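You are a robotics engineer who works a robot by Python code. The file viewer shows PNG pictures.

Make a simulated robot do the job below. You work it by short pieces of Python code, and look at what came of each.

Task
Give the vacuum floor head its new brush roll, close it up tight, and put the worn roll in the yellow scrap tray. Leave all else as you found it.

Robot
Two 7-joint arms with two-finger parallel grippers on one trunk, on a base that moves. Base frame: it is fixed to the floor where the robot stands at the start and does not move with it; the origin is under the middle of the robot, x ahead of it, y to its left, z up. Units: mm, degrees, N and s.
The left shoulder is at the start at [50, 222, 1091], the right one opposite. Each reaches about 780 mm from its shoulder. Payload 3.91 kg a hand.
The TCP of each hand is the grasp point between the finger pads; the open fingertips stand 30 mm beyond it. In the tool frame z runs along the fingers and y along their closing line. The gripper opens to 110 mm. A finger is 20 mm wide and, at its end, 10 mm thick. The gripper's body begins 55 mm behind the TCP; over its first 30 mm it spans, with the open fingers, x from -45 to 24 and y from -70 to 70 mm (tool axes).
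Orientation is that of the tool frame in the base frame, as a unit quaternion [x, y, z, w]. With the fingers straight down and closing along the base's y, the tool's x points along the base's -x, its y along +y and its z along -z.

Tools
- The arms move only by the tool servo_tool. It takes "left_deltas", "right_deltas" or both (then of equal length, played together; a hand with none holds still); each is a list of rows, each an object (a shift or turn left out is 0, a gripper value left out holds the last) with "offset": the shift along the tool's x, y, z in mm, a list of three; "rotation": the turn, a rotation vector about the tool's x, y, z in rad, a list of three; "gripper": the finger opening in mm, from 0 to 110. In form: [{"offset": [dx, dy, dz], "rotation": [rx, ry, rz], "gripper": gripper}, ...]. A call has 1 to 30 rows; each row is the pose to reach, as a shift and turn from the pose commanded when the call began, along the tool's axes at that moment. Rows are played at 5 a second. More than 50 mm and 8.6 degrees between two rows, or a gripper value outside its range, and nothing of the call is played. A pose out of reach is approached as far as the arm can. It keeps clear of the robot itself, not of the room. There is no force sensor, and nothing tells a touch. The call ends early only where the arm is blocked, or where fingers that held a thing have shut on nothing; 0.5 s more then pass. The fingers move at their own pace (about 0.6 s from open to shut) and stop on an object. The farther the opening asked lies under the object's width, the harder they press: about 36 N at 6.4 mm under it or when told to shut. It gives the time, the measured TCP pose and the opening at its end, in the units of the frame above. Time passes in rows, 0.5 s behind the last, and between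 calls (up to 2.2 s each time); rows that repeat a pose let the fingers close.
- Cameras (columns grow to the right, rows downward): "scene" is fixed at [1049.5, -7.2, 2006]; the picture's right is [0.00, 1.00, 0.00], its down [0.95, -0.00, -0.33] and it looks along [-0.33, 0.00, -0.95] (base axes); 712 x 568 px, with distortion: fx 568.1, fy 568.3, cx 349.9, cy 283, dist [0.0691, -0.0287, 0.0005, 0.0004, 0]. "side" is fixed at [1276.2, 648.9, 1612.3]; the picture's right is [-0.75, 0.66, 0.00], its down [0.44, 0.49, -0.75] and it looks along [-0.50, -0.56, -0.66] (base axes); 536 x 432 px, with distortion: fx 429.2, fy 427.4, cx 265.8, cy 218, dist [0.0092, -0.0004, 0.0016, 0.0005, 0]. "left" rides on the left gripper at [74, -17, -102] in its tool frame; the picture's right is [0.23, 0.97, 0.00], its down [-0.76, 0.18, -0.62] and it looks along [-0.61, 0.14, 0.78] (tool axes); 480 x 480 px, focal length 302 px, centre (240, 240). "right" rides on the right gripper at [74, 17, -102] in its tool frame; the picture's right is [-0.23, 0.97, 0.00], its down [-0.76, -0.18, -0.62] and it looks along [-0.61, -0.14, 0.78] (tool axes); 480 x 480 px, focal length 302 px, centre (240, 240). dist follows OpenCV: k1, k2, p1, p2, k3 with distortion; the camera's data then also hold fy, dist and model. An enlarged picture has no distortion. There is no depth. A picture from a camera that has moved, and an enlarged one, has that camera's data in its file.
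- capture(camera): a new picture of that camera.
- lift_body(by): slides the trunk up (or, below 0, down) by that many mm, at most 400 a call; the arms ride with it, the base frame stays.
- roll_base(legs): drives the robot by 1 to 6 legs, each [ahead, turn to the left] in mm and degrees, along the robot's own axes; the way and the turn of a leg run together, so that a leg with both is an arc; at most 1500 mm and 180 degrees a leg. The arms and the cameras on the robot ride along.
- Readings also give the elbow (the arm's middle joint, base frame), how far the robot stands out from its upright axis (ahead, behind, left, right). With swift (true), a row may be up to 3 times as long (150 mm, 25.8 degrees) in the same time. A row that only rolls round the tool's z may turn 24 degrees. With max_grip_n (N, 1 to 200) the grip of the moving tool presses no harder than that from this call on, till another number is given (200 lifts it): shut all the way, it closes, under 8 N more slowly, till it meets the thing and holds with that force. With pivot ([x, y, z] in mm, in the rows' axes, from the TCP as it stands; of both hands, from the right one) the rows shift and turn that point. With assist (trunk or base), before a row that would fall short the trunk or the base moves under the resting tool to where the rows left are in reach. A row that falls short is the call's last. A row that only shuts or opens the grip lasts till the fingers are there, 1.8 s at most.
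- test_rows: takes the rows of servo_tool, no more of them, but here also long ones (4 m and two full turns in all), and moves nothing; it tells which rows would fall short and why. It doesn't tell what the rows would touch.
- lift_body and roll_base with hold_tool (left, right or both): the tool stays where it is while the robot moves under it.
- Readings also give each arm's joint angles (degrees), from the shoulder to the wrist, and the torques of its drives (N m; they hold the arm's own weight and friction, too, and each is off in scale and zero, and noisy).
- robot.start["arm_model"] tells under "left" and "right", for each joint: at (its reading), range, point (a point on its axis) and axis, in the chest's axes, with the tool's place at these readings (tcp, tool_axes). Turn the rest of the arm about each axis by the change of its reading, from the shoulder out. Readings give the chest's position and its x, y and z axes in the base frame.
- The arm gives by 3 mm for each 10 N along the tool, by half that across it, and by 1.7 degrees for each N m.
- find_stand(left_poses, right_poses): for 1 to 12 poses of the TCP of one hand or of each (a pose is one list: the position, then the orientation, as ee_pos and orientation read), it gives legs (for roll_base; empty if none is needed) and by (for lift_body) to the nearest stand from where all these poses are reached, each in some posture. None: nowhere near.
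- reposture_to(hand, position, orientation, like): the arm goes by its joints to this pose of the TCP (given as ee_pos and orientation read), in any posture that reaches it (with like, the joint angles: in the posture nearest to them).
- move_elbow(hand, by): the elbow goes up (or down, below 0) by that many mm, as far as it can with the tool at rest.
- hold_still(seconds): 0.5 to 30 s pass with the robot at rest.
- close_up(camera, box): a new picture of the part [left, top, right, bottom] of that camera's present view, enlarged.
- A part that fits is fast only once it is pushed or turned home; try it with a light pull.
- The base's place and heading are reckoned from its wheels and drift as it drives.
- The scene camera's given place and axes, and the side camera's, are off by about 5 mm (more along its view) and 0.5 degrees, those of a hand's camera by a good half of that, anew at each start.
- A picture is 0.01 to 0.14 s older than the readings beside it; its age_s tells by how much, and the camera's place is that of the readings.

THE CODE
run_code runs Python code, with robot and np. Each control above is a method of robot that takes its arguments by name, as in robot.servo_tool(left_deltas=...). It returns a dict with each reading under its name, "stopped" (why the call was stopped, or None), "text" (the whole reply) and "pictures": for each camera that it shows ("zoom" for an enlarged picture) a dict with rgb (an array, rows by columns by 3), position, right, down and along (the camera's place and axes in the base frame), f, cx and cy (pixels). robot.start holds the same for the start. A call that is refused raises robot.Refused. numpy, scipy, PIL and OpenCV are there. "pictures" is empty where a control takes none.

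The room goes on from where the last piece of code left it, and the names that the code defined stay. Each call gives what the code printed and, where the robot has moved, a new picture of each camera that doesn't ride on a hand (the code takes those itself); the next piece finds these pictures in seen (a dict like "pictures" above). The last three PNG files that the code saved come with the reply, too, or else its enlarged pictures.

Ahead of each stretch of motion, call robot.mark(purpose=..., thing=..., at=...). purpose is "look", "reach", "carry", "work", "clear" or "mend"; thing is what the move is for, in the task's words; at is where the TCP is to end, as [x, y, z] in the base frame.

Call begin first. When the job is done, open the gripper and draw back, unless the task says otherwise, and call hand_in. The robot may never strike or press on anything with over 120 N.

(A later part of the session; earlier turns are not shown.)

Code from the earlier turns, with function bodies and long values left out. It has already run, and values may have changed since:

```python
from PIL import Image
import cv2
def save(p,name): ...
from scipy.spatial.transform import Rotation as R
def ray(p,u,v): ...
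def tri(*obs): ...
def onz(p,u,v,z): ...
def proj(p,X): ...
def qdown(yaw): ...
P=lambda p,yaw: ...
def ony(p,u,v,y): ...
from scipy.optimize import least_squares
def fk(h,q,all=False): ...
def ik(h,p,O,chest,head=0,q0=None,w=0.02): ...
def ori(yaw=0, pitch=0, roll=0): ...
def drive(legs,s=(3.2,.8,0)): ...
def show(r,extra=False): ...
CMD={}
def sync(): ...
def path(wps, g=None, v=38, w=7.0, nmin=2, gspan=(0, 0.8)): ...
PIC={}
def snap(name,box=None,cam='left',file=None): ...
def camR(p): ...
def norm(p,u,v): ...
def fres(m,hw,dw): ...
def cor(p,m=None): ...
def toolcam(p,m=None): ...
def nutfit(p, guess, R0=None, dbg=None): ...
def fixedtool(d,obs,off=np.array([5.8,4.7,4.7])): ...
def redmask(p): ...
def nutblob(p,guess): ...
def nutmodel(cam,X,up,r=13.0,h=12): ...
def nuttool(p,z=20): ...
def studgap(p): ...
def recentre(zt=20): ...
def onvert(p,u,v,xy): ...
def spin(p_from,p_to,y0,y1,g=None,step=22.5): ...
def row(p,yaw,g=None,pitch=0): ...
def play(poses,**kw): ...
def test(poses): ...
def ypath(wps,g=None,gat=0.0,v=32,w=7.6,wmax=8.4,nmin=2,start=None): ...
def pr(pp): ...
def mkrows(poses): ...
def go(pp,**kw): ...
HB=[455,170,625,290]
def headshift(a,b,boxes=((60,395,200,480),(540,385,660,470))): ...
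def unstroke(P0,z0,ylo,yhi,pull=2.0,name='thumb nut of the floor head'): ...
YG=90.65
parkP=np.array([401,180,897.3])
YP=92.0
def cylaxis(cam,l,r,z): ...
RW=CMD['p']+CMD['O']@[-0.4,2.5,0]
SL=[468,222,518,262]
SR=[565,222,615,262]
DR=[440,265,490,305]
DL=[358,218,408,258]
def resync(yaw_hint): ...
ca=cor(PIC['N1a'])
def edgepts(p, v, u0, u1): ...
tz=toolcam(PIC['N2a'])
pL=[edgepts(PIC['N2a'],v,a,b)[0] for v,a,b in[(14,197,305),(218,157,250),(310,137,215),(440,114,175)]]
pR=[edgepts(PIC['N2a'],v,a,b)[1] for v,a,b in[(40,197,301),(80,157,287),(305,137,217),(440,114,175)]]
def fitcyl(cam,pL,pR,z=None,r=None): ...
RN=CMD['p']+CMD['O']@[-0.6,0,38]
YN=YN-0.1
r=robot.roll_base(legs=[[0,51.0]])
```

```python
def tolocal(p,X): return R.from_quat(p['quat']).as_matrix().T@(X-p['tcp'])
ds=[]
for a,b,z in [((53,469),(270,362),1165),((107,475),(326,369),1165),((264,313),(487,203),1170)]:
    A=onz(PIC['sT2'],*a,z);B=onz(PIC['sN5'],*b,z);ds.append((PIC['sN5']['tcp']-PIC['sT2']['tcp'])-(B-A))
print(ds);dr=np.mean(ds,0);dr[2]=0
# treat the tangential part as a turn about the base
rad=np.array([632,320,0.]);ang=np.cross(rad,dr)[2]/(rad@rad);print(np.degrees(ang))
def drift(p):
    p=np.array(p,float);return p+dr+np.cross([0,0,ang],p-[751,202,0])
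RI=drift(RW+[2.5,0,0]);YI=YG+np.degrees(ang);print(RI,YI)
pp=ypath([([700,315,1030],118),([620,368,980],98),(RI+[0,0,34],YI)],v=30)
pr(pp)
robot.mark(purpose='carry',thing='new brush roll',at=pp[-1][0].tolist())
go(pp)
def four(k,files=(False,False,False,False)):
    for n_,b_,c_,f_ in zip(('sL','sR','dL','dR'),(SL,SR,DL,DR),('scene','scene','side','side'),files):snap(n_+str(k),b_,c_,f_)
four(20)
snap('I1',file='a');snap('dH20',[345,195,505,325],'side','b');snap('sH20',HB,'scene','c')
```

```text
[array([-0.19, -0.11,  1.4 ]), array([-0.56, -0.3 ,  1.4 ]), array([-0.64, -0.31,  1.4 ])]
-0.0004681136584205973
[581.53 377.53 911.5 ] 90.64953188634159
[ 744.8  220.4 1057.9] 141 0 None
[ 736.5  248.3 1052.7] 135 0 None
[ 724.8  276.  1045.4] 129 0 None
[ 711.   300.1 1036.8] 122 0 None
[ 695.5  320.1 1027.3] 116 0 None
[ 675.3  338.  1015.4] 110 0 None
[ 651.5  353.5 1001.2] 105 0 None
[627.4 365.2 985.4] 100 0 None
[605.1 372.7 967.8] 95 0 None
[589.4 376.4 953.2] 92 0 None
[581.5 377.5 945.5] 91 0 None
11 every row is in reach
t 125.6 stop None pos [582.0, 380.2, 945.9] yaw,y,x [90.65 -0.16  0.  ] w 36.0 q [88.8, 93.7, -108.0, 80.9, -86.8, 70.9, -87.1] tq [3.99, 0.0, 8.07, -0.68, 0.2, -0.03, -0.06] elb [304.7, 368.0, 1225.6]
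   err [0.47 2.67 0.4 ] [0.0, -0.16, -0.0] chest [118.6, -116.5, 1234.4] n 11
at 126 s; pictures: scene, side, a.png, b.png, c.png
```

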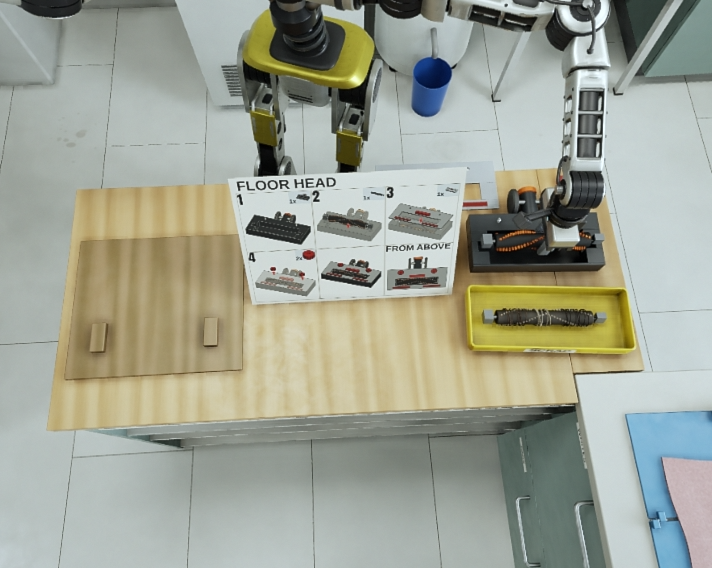

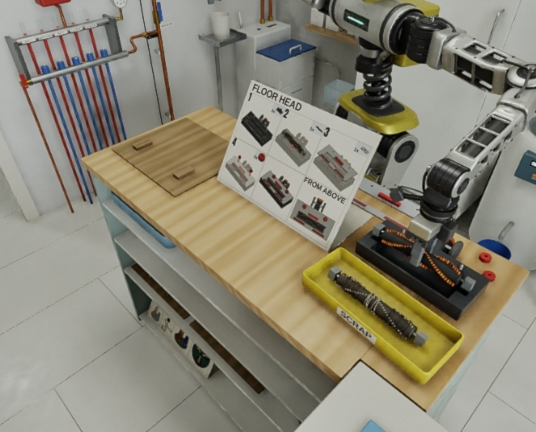

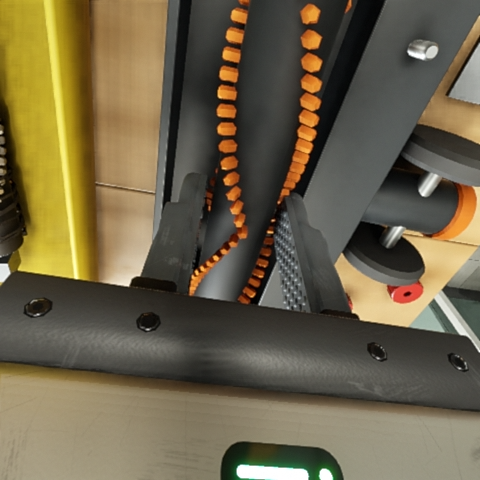

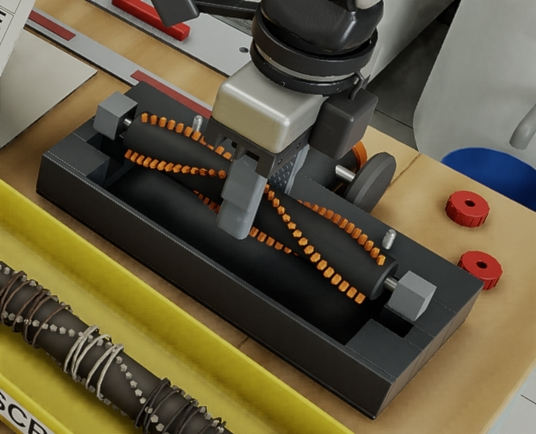

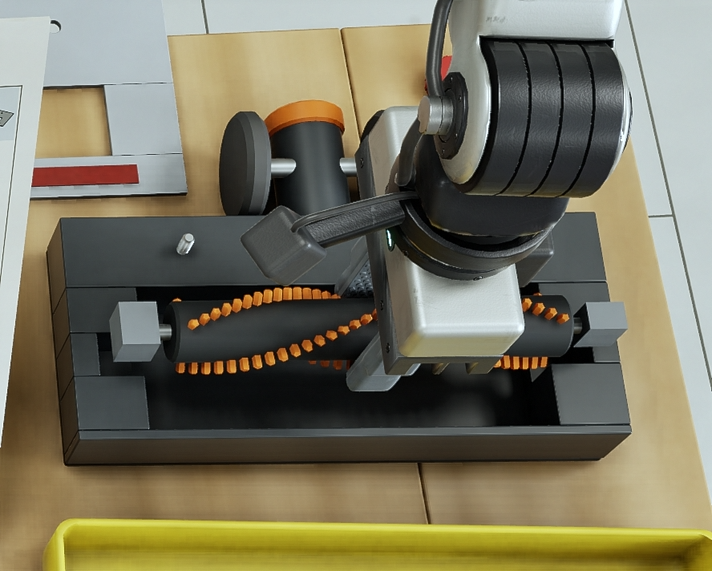

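```python
def mont(names,file):
    ims=[PIC[n]['rgb'] if isinstance(n,str) else n for n in names];H=max(i.shape[0] for i in ims)
    out=np.hstack([np.pad((255*(i/255.)**0.7).astype(np.uint8),((0,H-i.shape[0]),(0,0),(0,0))) for i in ims]);Image.fromarray(out).save(file+'.png')
mont(['sL20','sR20'],'a');mont(['dL20','dR20'],'b');mont(['sL18','sR18'],'c')
```

```text
at 126 s; pictures: a.png, b.png, c.png
```

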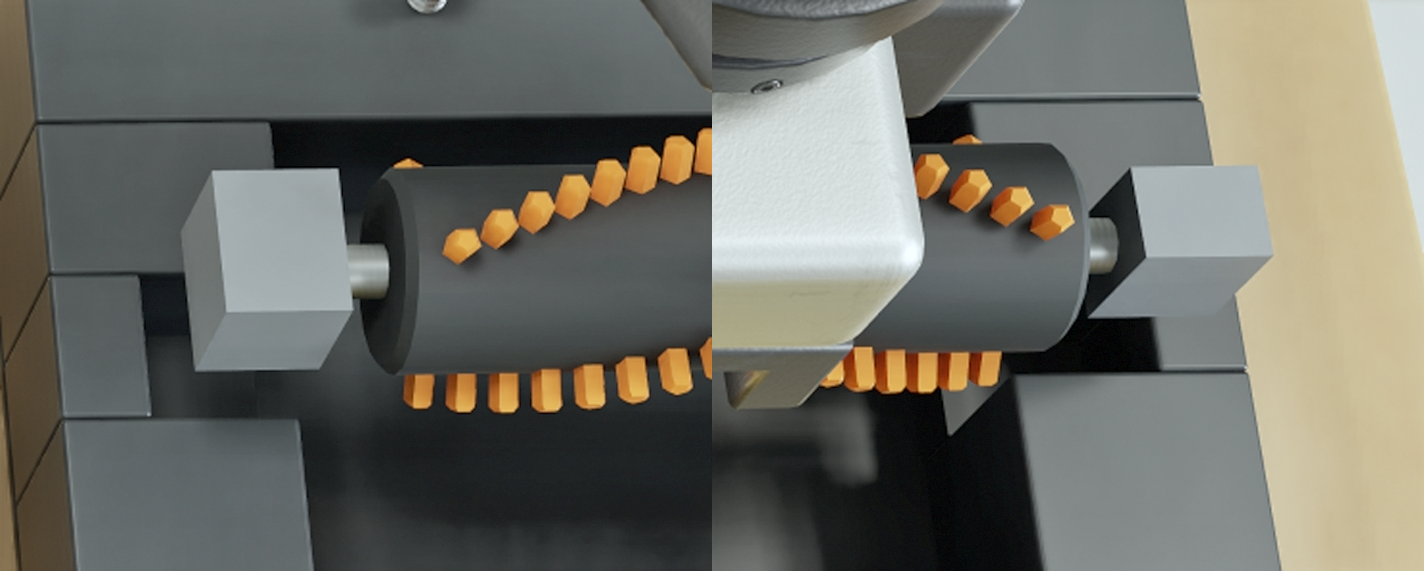

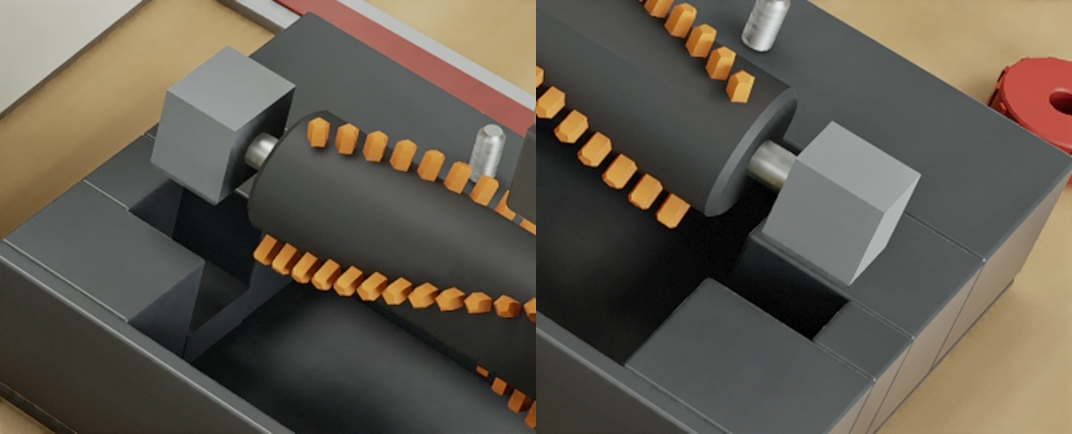

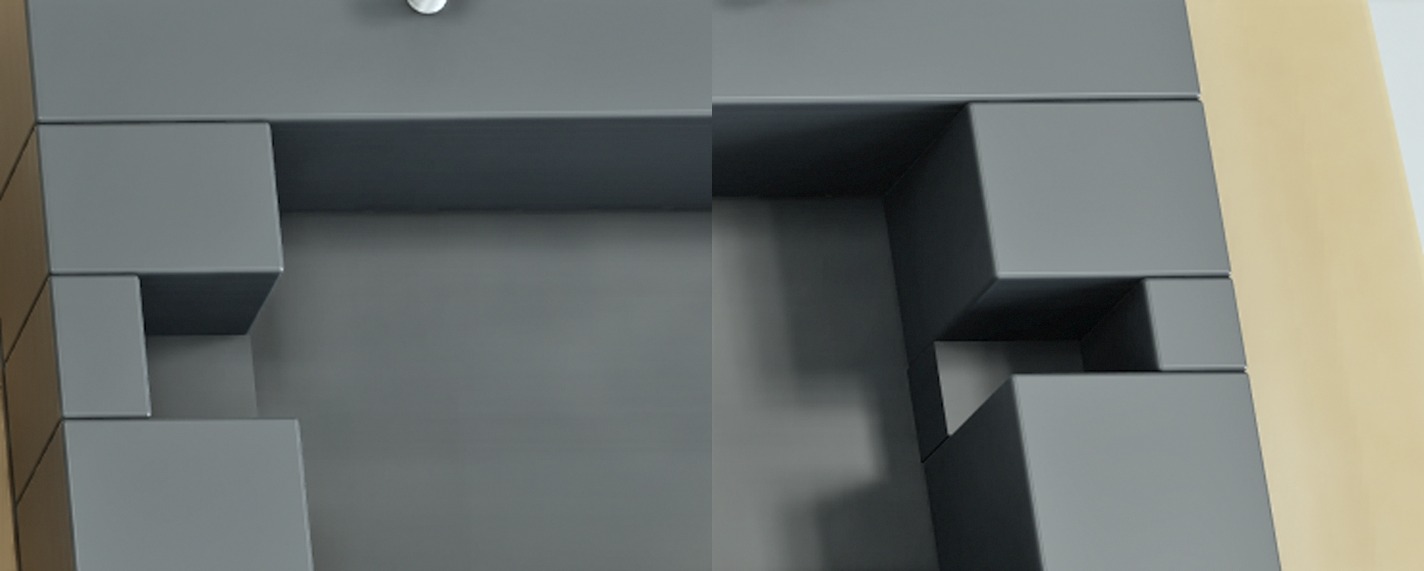

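```python
def T2(s,d,prs): 
    o=[tri((PIC[s],*a),(PIC[d],*b)) for a,b in prs];print(np.array([np.r_[x,r[0]] for x,r in o]));return np.array([x for x,r in o])
pkB=T2('sL18','dL18',[((139,274),(189,164)),((151,418),(129,210)),((283,272),(268,211)),((300,418),(204,260))])
pkS=T2('sR18','dR18',[((431,277),(313,297)),((448,372),(276,340)),((286,276),(214,234)),((301,374),(174,278))])
bB=T2('sL20','dL20',[((213,170),(229,46)),((226,312),(166,91)),((338,168),(294,86)),((353,310),(235,131)),((195,371),(151,162)),((319,369),(216,205))])
bS=T2('sR20','dR20',[((544,165),(385,175)),((561,256),(347,213)),((419,166),(296,121)),((434,257),(259,156)),((499,317),(313,285)),((375,318),(226,230))])
print('big',bB[:4].mean(0)-pkB.mean(0),bB[:2].mean(0)-pkB[:2].mean(0),bB[[1,3]].mean(0)-bB[4:].mean(0))
print('small',bS[:4].mean(0)-pkS.mean(0),bS[:2].mean(0)-pkS[:2].mean(0),bS[[1,3]].mean(0)-bS[4:].mean(0))
tf=toolcam(PIC['I1']);print('stud',onz(tf,432,52,32.3))
```

```text
[[578.76 261.7  904.41   0.1 ]
 [601.22 261.97 904.42   0.3 ]
 [578.52 282.91 904.79   0.  ]
 [601.94 283.31 905.23   0.1 ]]
[[581.27 503.11 906.17   0.1 ]
 [596.03 503.65 905.86   0.1 ]
 [580.91 482.16 905.85   0.1 ]
 [596.04 482.56 905.1    0.1 ]]
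[[578.48 264.47 941.53   0.1 ]
 [600.56 264.5  941.65   0.1 ]
 [578.61 282.08 941.89   0.3 ]
 [600.42 282.48 942.17   0.  ]
 [600.84 264.71 920.84   0.  ]
 [600.72 282.53 920.62   0.2 ]]
[[579.57 504.73 942.29   0.2 ]
 [593.82 504.79 942.71   0.3 ]
 [579.85 486.84 942.53   0.3 ]
 [594.   486.77 943.22   0.1 ]
 [594.07 504.82 921.78   0.  ]
 [594.25 486.94 921.95   0.  ]]
big [-0.59  0.91 37.1 ] [-0.47  2.65 37.17] [-0.29 -0.13 21.18]
small [-1.75  2.91 36.94] [-1.95  1.38 36.48] [-0.25 -0.1  21.1 ]
stud [78.32 55.74 32.3 ]
at 126 s; pictures: none, as the robot has not moved
```

```python
print(T2('sL18','dL18',[((249,335),(251,285))])-pkB[2])
tg=CMD['p']+[0.7,-2.2,-13.5];YI-=0.32
robot.mark(purpose='carry',thing='new brush roll',at=tg.tolist())
go([row(tg+[0,0,z],YI) for z in (8,2.5,0)])
four(21);snap('I2',file='c')
mont(['sL21','sR21'],'a');mont(['dL21','dR21'],'b')
```

```text
[[578.75 283.15 881.95   0.3 ]]
[[  0.23   0.24 -22.84]]
3 every row is in reach
t 126.5 stop None pos [583.4, 376.7, 932.4] yaw,y,x [90.24 -0.08 -0.08] w 36.0 q [87.3, 92.4, -109.2, 80.3, -86.0, 68.3, -87.1] tq [4.54, 0.51, 8.72, 0.07, 0.08, 0.04, -0.1] elb [315.0, 366.5, 1230.1]
   err [1.17 1.37 0.4 ] [-0.08, -0.08, -0.09] chest [118.8, -116.6, 1234.4] n 3
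at 127 s; pictures: scene, side, c.png, a.png, b.png
```

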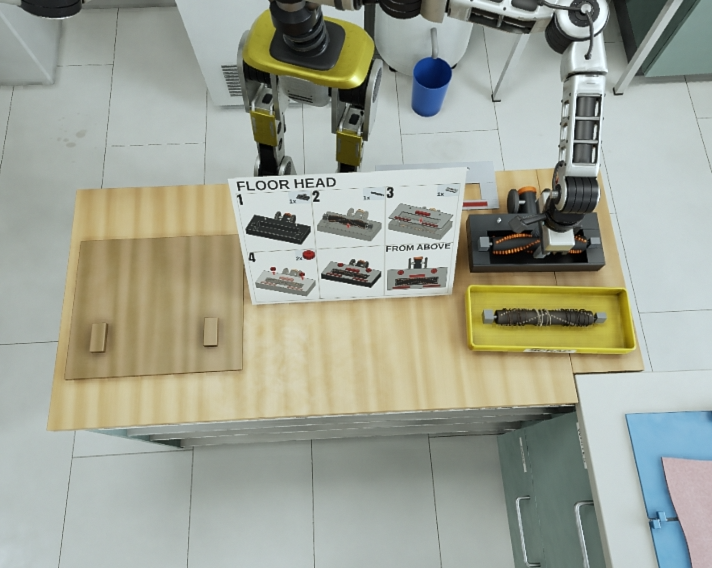

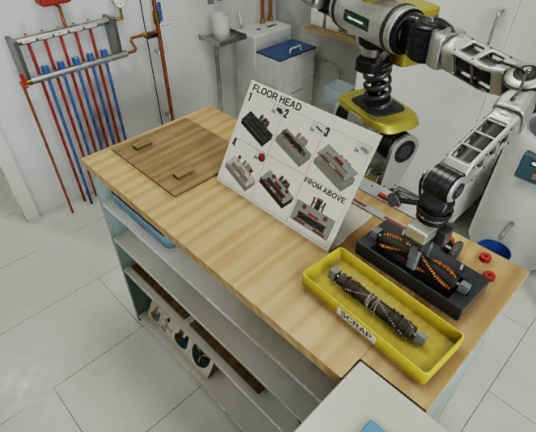

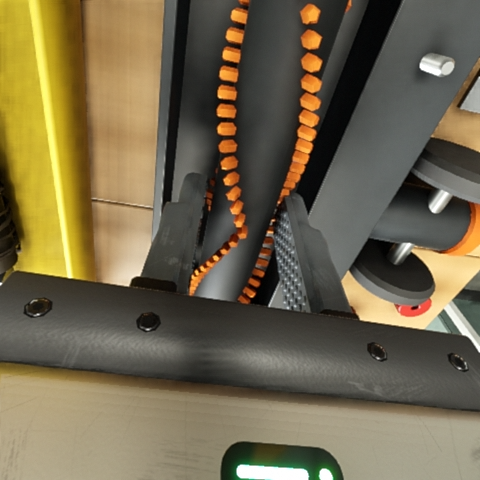

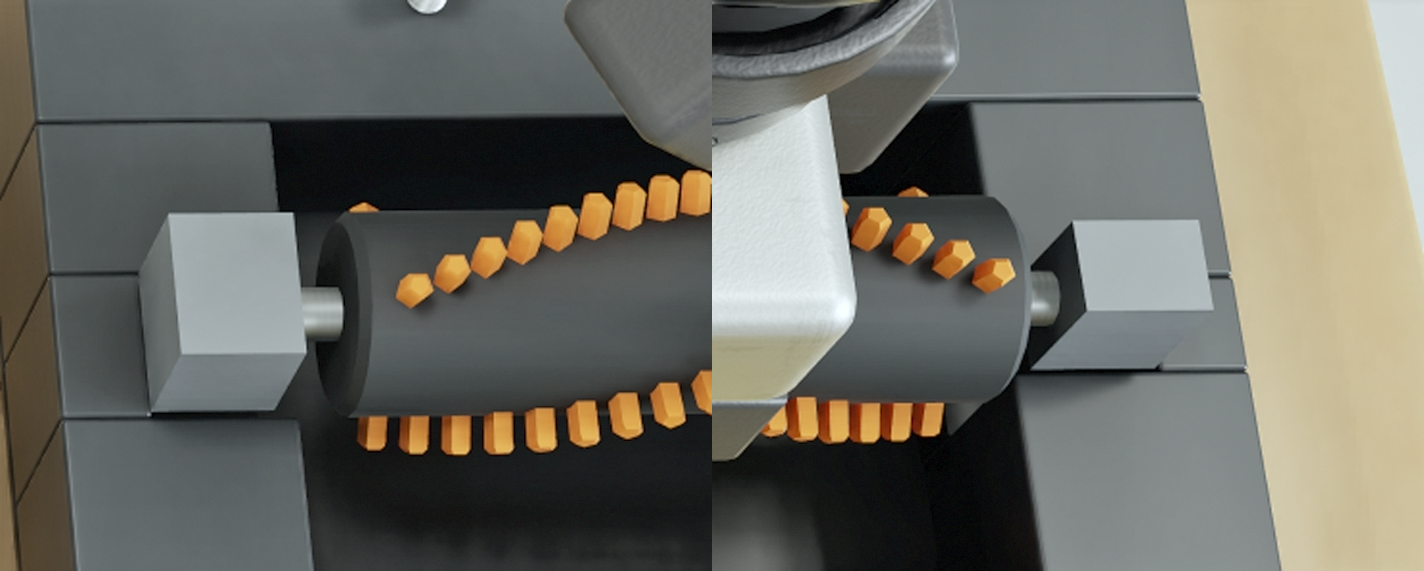

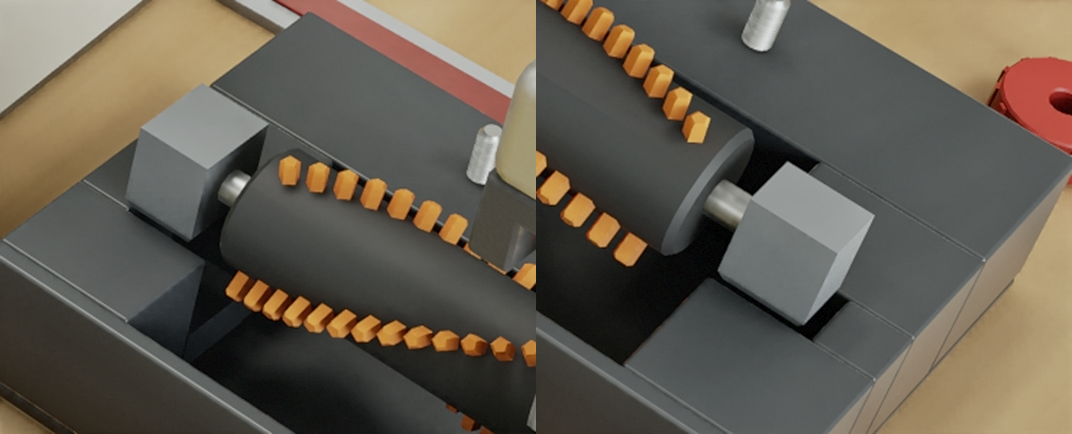

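```python
bB=T2('sL21','dL21',[((168,213),(204,84)),((181,354),(141,128)),((293,212),(268,124)),((307,353),(208,169)),((150,411),(126,199)),((275,410),(191,240))])
bS=T2('sR21','dR21',[((486,220),(339,215)),((502,309),(301,253)),((361,221),(251,161)),((375,311),(214,196)),((441,369),(268,325)),((318,370),(181,271))])
lean=np.array([-0.012,-0.006,1])
for nm_,b,p_ in(('big',bB,pkB),('small',bS,pkS)):
    a=b[:4].mean(0)-p_.mean(0);o=b[:2].mean(0)-p_[:2].mean(0);print(nm_,a-lean*a[2],o-lean*o[2],a[2])
```

```text
[[579.22 260.92 928.27   0.1 ]
 [601.5  260.92 928.77   0.  ]
 [579.61 278.65 928.86   0.2 ]
 [601.54 278.9  929.16   0.  ]
 [601.54 261.04 907.44   0.1 ]
 [601.81 279.04 908.11   0.1 ]]
[[582.58 501.2  929.91   0.1 ]
 [596.59 501.26 930.14   0.3 ]
 [582.79 483.22 930.03   0.2 ]
 [596.83 483.12 930.6    0.  ]
 [596.74 501.36 908.82   0.  ]
 [596.97 483.44 908.8    0.2 ]]
big [ 0.64 -2.48  0.  ] [ 0.66 -0.77  0.  ] 24.053356851523404
small [ 1.42 -0.52  0.  ] [ 1.22 -2.01  0.  ] 24.424099985103112
at 127 s; pictures: none, as the robot has not moved
```

```python
tg=CMD['p']+[-0.95,1.35,-1.8];YI+=0.15
robot.mark(purpose='carry',thing='new brush roll',at=tg.tolist())
go([row(tg+[0,0,.6],YI),row(tg,YI)])
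four(22);snap('I3',file='c')
mont(['sL22','sR22'],'a');mont(['dL22','dR22'],'b')
def track(a,b,uv,h=16,s=45):
    A=cv2.cvtColor(PIC[a]['rgb'],cv2.COLOR_RGB2GRAY).astype(np.float32);B=np.pad(cv2.cvtColor(PIC[b]['rgb'],cv2.COLOR_RGB2GRAY).astype(np.float32),s+h,mode='edge');u,v=uv
    m=cv2.matchTemplate(B[v:v+2*(s+h)+1,u:u+2*(s+h)+1],A[v-h:v+h+1,u-h:u+h+1],cv2.TM_CCOEFF_NORMED);_,q,_,(x,y)=cv2.minMaxLoc(m)
    sub=lambda l,c,r:0.5*(l-r)/(l-2*c+r)
    try: return (u+x-s+sub(*m[y,x-1:x+2]),v+y-s+sub(*m[y-1:y+2,x]))
    except Exception: return (u+x-s,v+y-s)
def blockshift(k):
    out=[]
    for e,a,b in(('L',(181,354),(208,169)),('R',(375,311),(301,253))):
        # shift of a three-face corner in each view
        s0,d0=PIC['s'+e+'21'],PIC['d'+e+'21'];Xs,Xd=(bB[1],bB[3]) if e=='L' else (bS[3],bS[1])
        ds=np.array(track('s'+e+'21','s'+e+str(k),a))-a;dd=np.array(track('d'+e+'21','d'+e+str(k),b))-b
        s=least_squares(lambda x:np.r_[proj(s0,Xs+x)-proj(s0,Xs)-ds,proj(d0,Xd+x)-proj(d0,Xd)-dd],np.zeros(3));print(e,s.x,s.fun);out.append(s.x)
    return out
blockshift(22)
```

```text
2 every row is in reach
t 127.2 stop None pos [583.2, 377.6, 928.6] yaw,y,x [90.81 -0.08  0.08] w 36.0 q [87.0, 92.4, -109.4, 80.1, -85.8, 67.9, -86.8] tq [4.01, 0.18, 8.18, -0.43, 0.2, -0.11, -0.11] elb [315.0, 366.5, 1230.1]
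   err [ 1.92  0.92 -1.6 ] [0.08, -0.08, 0.33] chest [118.7, -116.6, 1234.4] n 2
L [ 0.1   1.15 -2.03] [ 0.07 -0.11 -0.18  0.08]
R [-1.7   1.02 -1.95] [ 0.11 -0.16 -0.23  0.11]
at 127 s; pictures: scene, side, c.png, a.png, b.png
```

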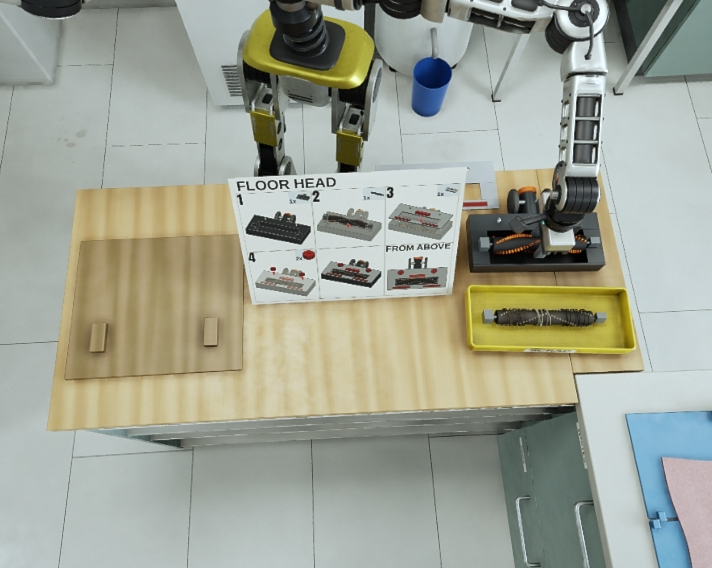

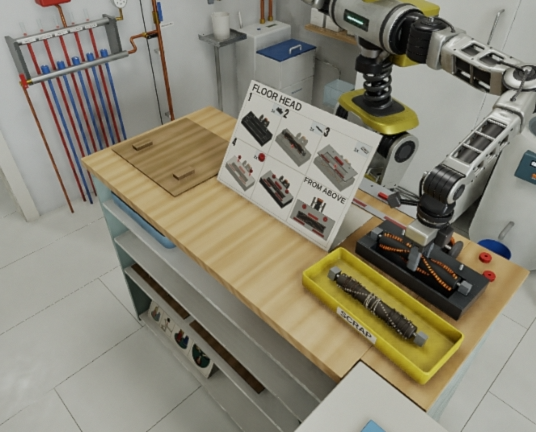

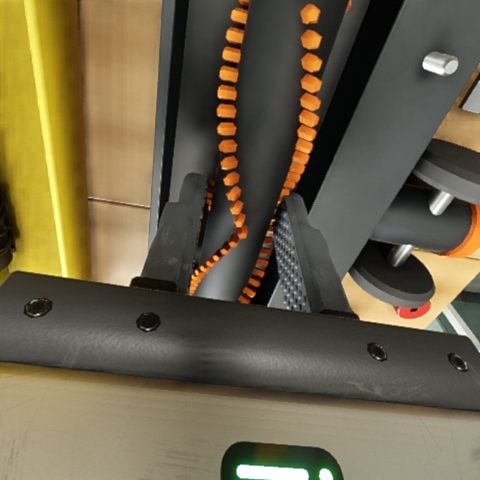

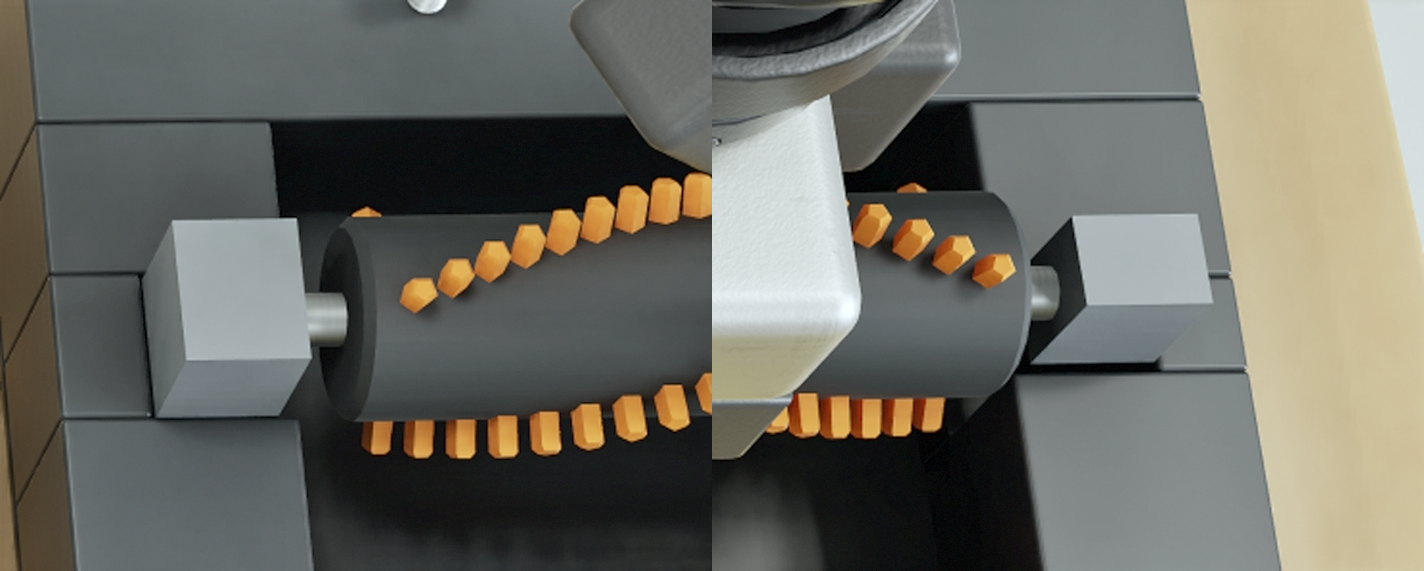

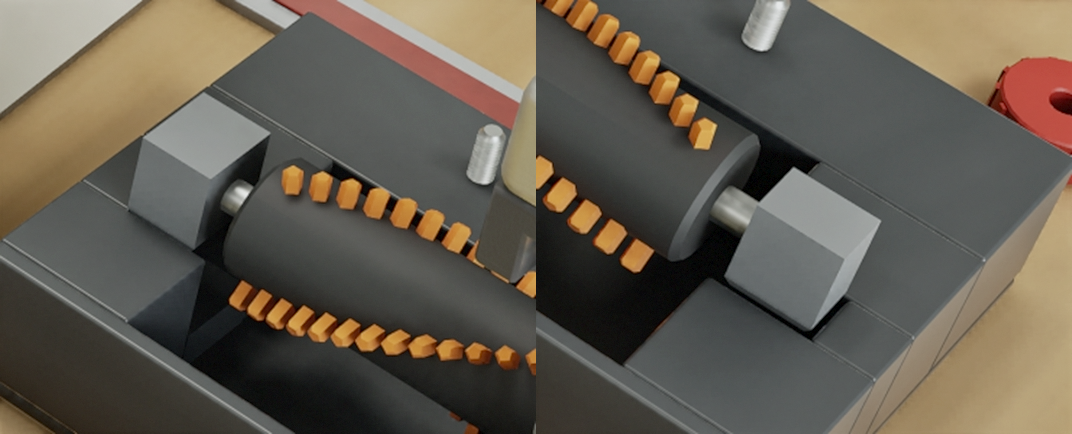

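```python
tg=CMD['p']+[-0.2,0.3,0];YI-=0.13
robot.mark(purpose='work',thing='new brush roll',at=(tg+[0,0,-4]).tolist())
go([row(tg+[0,0,z],YI) for z in (-.4,-1.3,-2.5,-4)])
four(23);snap('I4',file='c')
mont(['sL23','sR23'],'a');mont(['dL23','dR23'],'b');blockshift(23)
```

```text
4 every row is in reach
t 128.3 stop None pos [582.9, 376.9, 927.0] yaw,y,x [90.65 -0.16  0.  ] w 36.0 q [86.6, 92.2, -109.6, 80.1, -85.7, 67.2, -86.8] tq [4.2, -0.24, 8.09, -0.18, 0.71, -0.06, 0.03] elb [315.0, 366.5, 1230.1]
   err [ 1.82 -0.08  0.8 ] [0.0, -0.16, 0.3] chest [118.7, -116.4, 1234.4] n 4
L [-0.4   0.64 -5.04] [ 0.14 -0.23 -0.37  0.16]
R [-1.79  0.52 -4.82] [ 0.11 -0.16 -0.23  0.11]
at 128 s; pictures: scene, side, c.png, a.png, b.png
```

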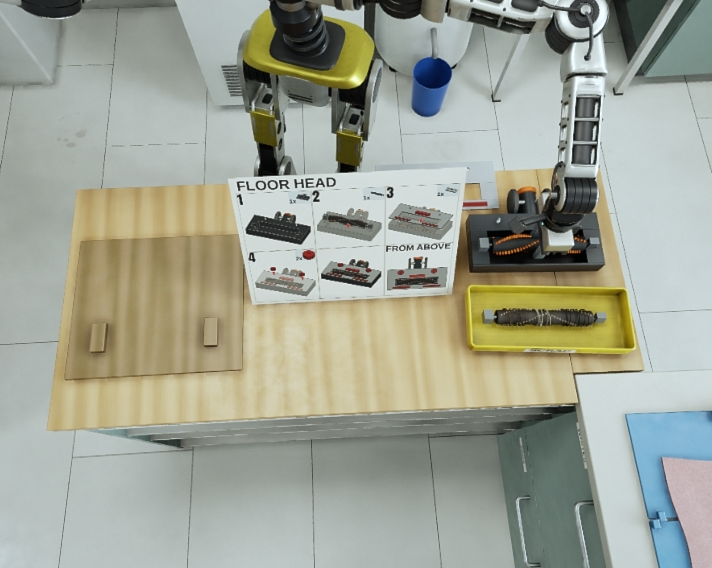

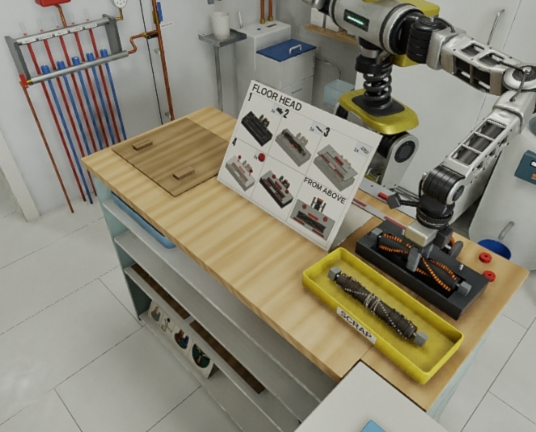

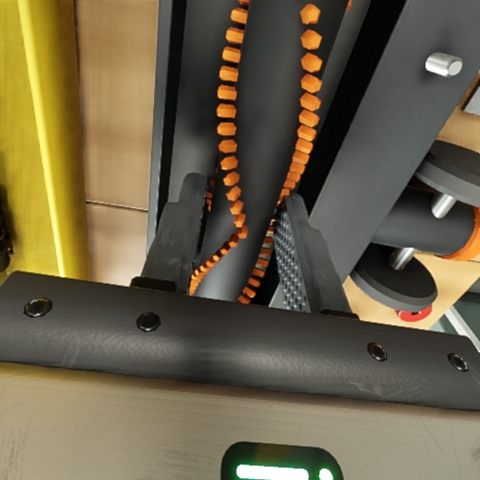

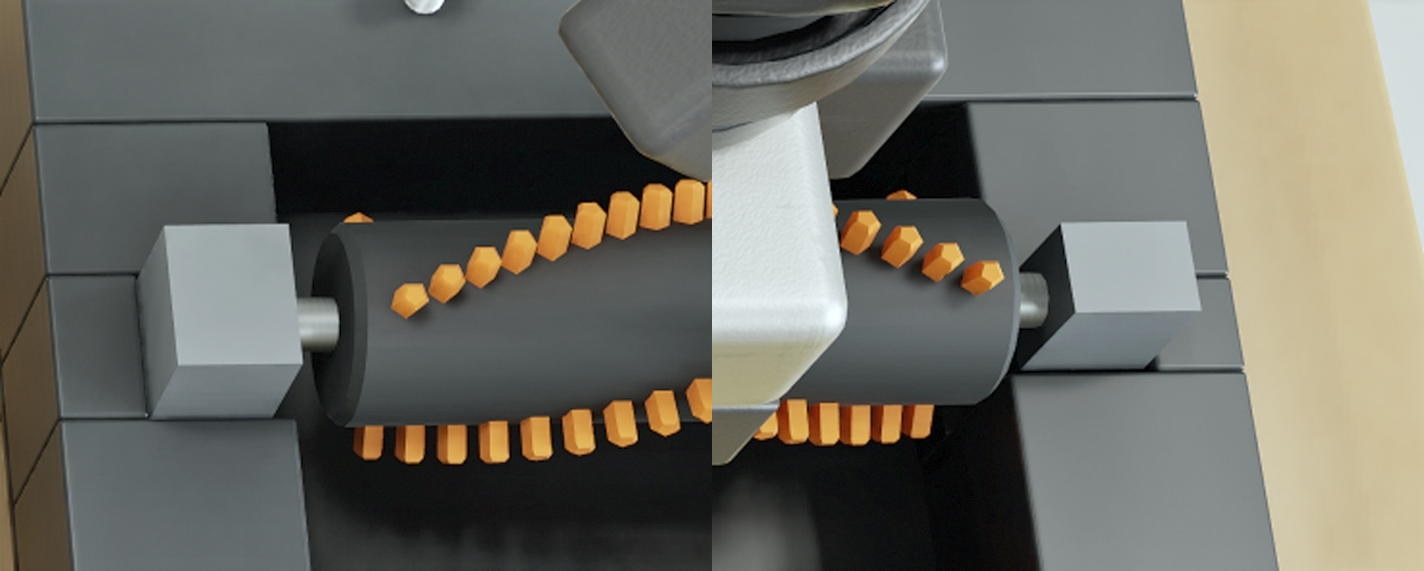

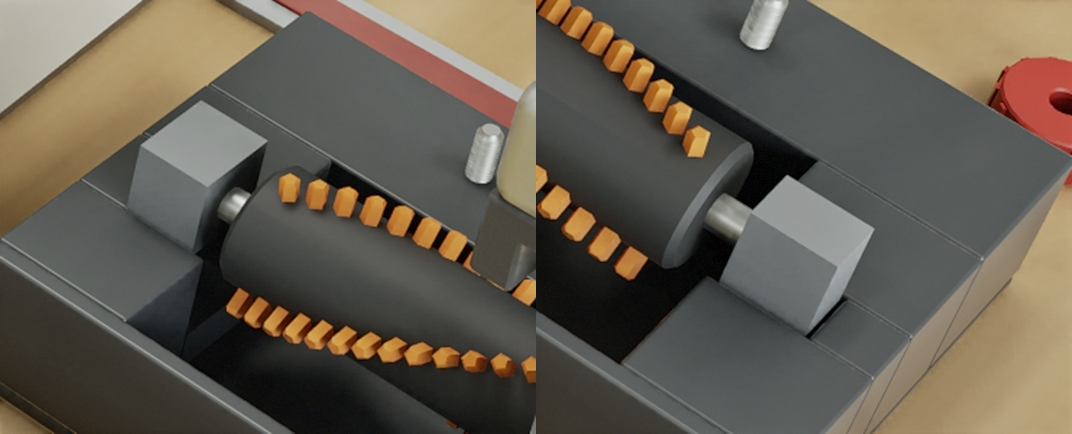

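```python
tg=CMD['p']+[0.1,0.5,0];tg[2]=907.0
robot.mark(purpose='work',thing='new brush roll',at=(tg+[0,0,-3]).tolist())
go([row(tg+[0,0,z],YI-0.1) for z in (16,11,6,2,-1,-3)])
four(24);snap('I5',file='c')
mont(['sL24','sR24'],'a');mont(['dL24','dR24'],'b')
```

```text
6 every row is in reach
t 129.6 stop None pos [582.1, 377.2, 907.7] yaw,y,x [90.49 -0.08 -0.08] w 36.0 q [83.9, 90.1, -111.4, 77.6, -83.5, 63.1, -88.0] tq [2.81, 0.14, 5.66, -0.31, 0.4, -0.39, -0.05] elb [325.8, 365.1, 1226.1]
   err [ 0.92 -0.28  3.7 ] [-0.08, -0.08, 0.24] chest [118.0, -116.6, 1234.0] n 6
at 130 s; pictures: scene, side, c.png, a.png, b.png
```

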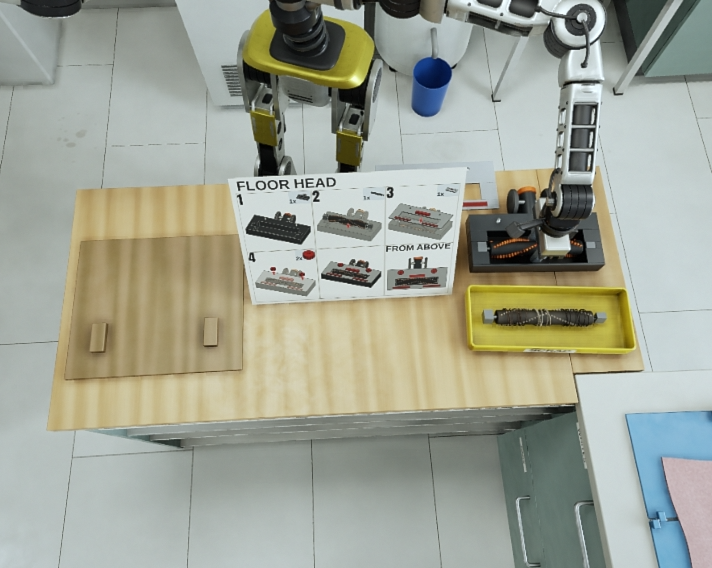

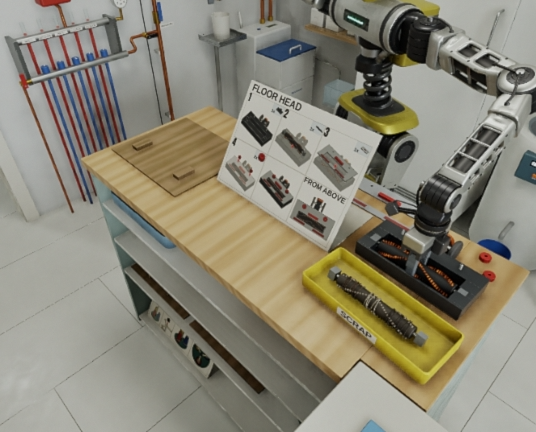

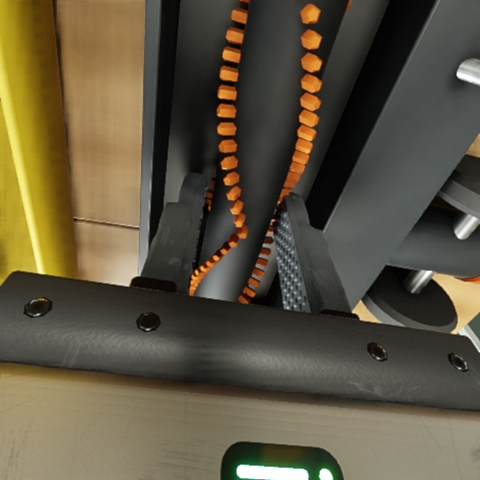

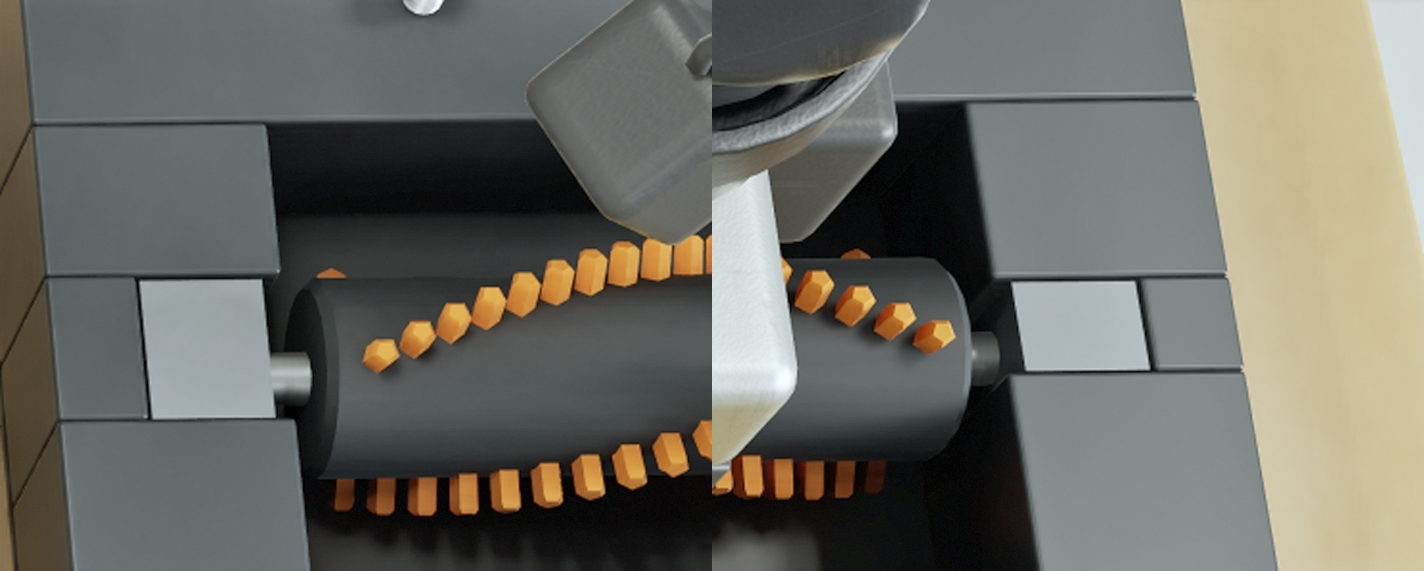

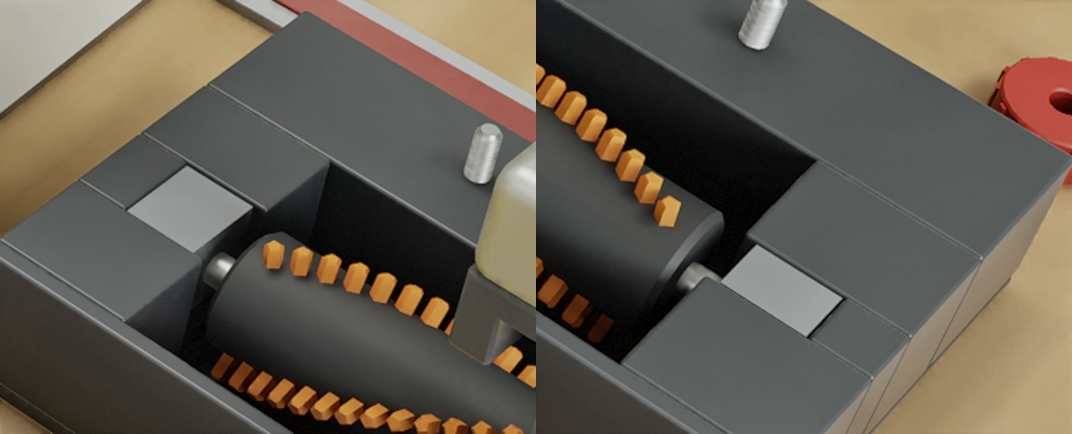

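```python
mont(['sL15','sR15'],'a');mont(['dL15','dR15'],'b')
n=T2('sL24','dL24',[((139,281),(187,167)),((262,280),(253,207)),((275,417),(194,253))]);print(n[:,2].mean()-pkB[:,2].mean())
n=T2('sR24','dR24',[((300,283),(221,245)),((423,282),(307,300)),((437,370),(271,336))]);print(n[:,2].mean()-pkS[:,2].mean())
```

```text
[[579.62 261.77 904.02   0.  ]
 [579.68 279.78 904.52   0.  ]
 [601.26 280.02 904.4    0.1 ]]
-0.3961214211215065
[[581.74 484.35 905.16   0.1 ]
 [581.5  502.44 904.84   0.1 ]
 [595.45 502.38 905.35   0.  ]]
-0.6286495566788517
at 130 s; pictures: a.png, b.png
```

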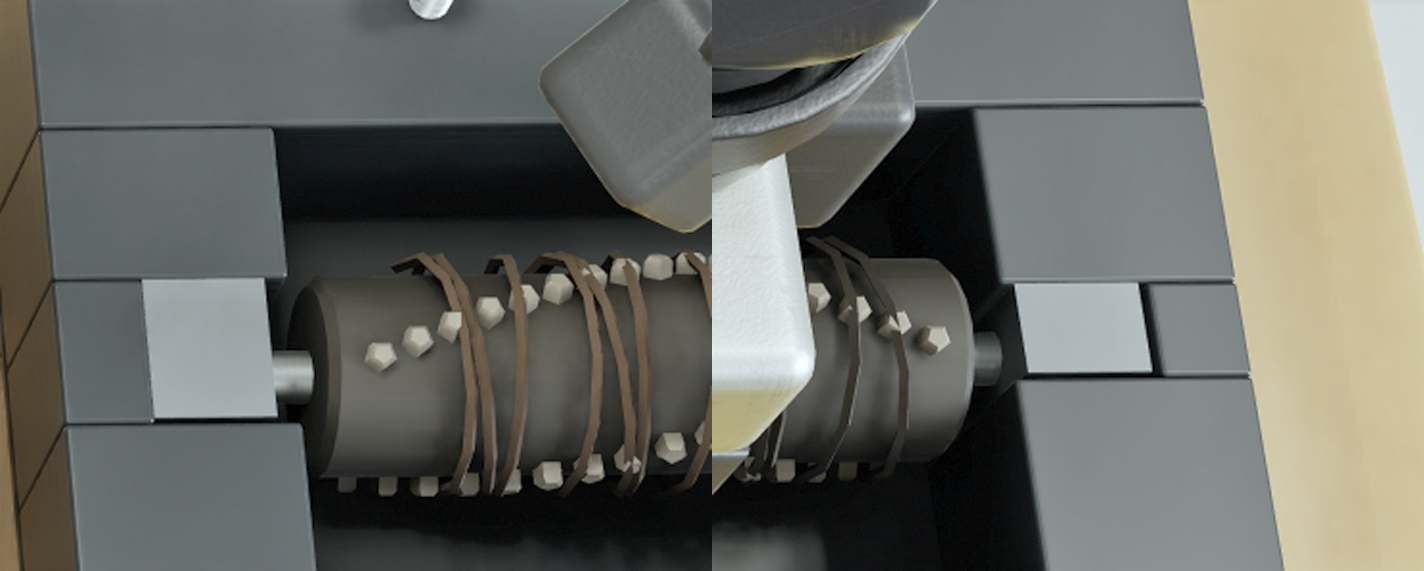

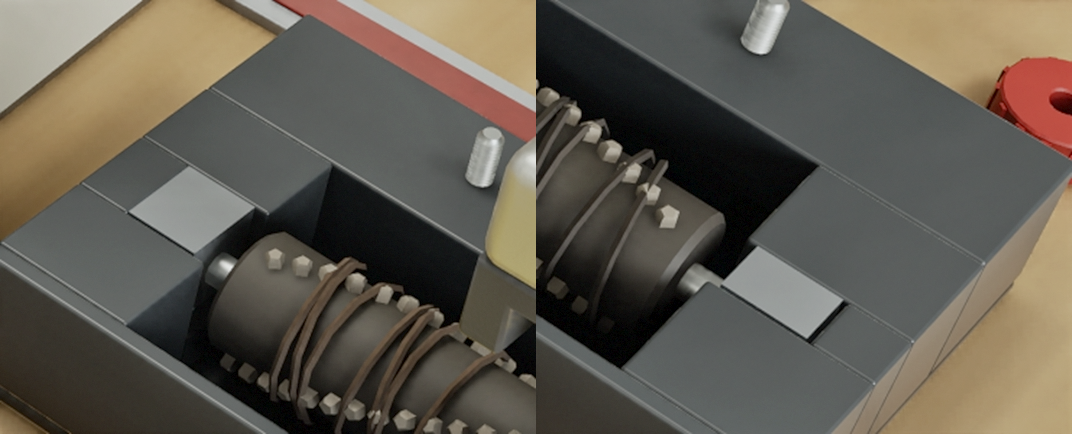

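```python
b=CMD['p'].copy();b[2]=907;y=CMD['yaw'];D=np.array([1.5,-0.3,0])
PP=parkP+D
robot.mark(purpose='clear',thing='new brush roll',at=(b+[0,0,36]).tolist())
pp=[row(b,y),row(b,y,41),row(b+[0,0,6],y),row(b+[0,0,19],y,45),row(b+[0,0,36],y)]+ypath([([560,368,970],y),([490,335,980],y),([420,255,970],YP),(PP+[0,2,42],YP),(PP+[0,0,17],YP)],v=32,g=32,gat=.4,start=(b+[0,0,36],y,0))
pr(pp)
robot.mark(purpose='reach',thing='sole plate of the floor head',at=pp[-1][0].tolist())
go(pp)
snap('P2',file='a');snap('P2z',[130,0,400,300],'left','b');snap('sH25',HB,'scene','c');snap('dH25',[345,195,505,325],'side',False);four(25)
```

```text
[581.2 377.5 907. ] 90 0 None
[581.2 377.5 907. ] 90 0 41
[581.2 377.5 913. ] 90 0 None
[581.2 377.5 926. ] 90 0 45
[581.2 377.5 943. ] 90 0 None
[573.4 374.  956.8] 90 0 None
[554.  365.4 971.8] 90 0 None
[524.7 353.2 977.5] 90 0 None
[494.8 338.2 979.9] 90 0 None
[469.8 319.1 979.3] 91 0 32
[445.8 295.3 976.6] 91 0 32
[426.8 269.  972.5] 92 0 32
[415.2 240.3 966.9] 92 0 32
[406.5 204.1 955.9] 92 0 32
[402.5 182.  940.5] 92 0 32
[402.5 180.  924.4] 92 0 32
[402.5 179.7 914.3] 92 0 32
17 every row is in reach
t 133.8 stop None pos [403.6, 180.7, 914.3] yaw,y,x [92.11 -0.24  0.25] w 32.0 q [87.9, 107.0, -124.1, 139.8, -119.0, 67.2, -33.6] tq [0.82, 0.51, 5.5, 2.17, 0.16, -0.11, -0.15] elb [234.5, 383.2, 1225.3]
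   err [1.1 1.  0. ] [0.25, -0.24, 0.11] chest [120.0, -116.2, 1234.6] n 17
at 134 s; pictures: scene, side, a.png, b.png, c.png
```

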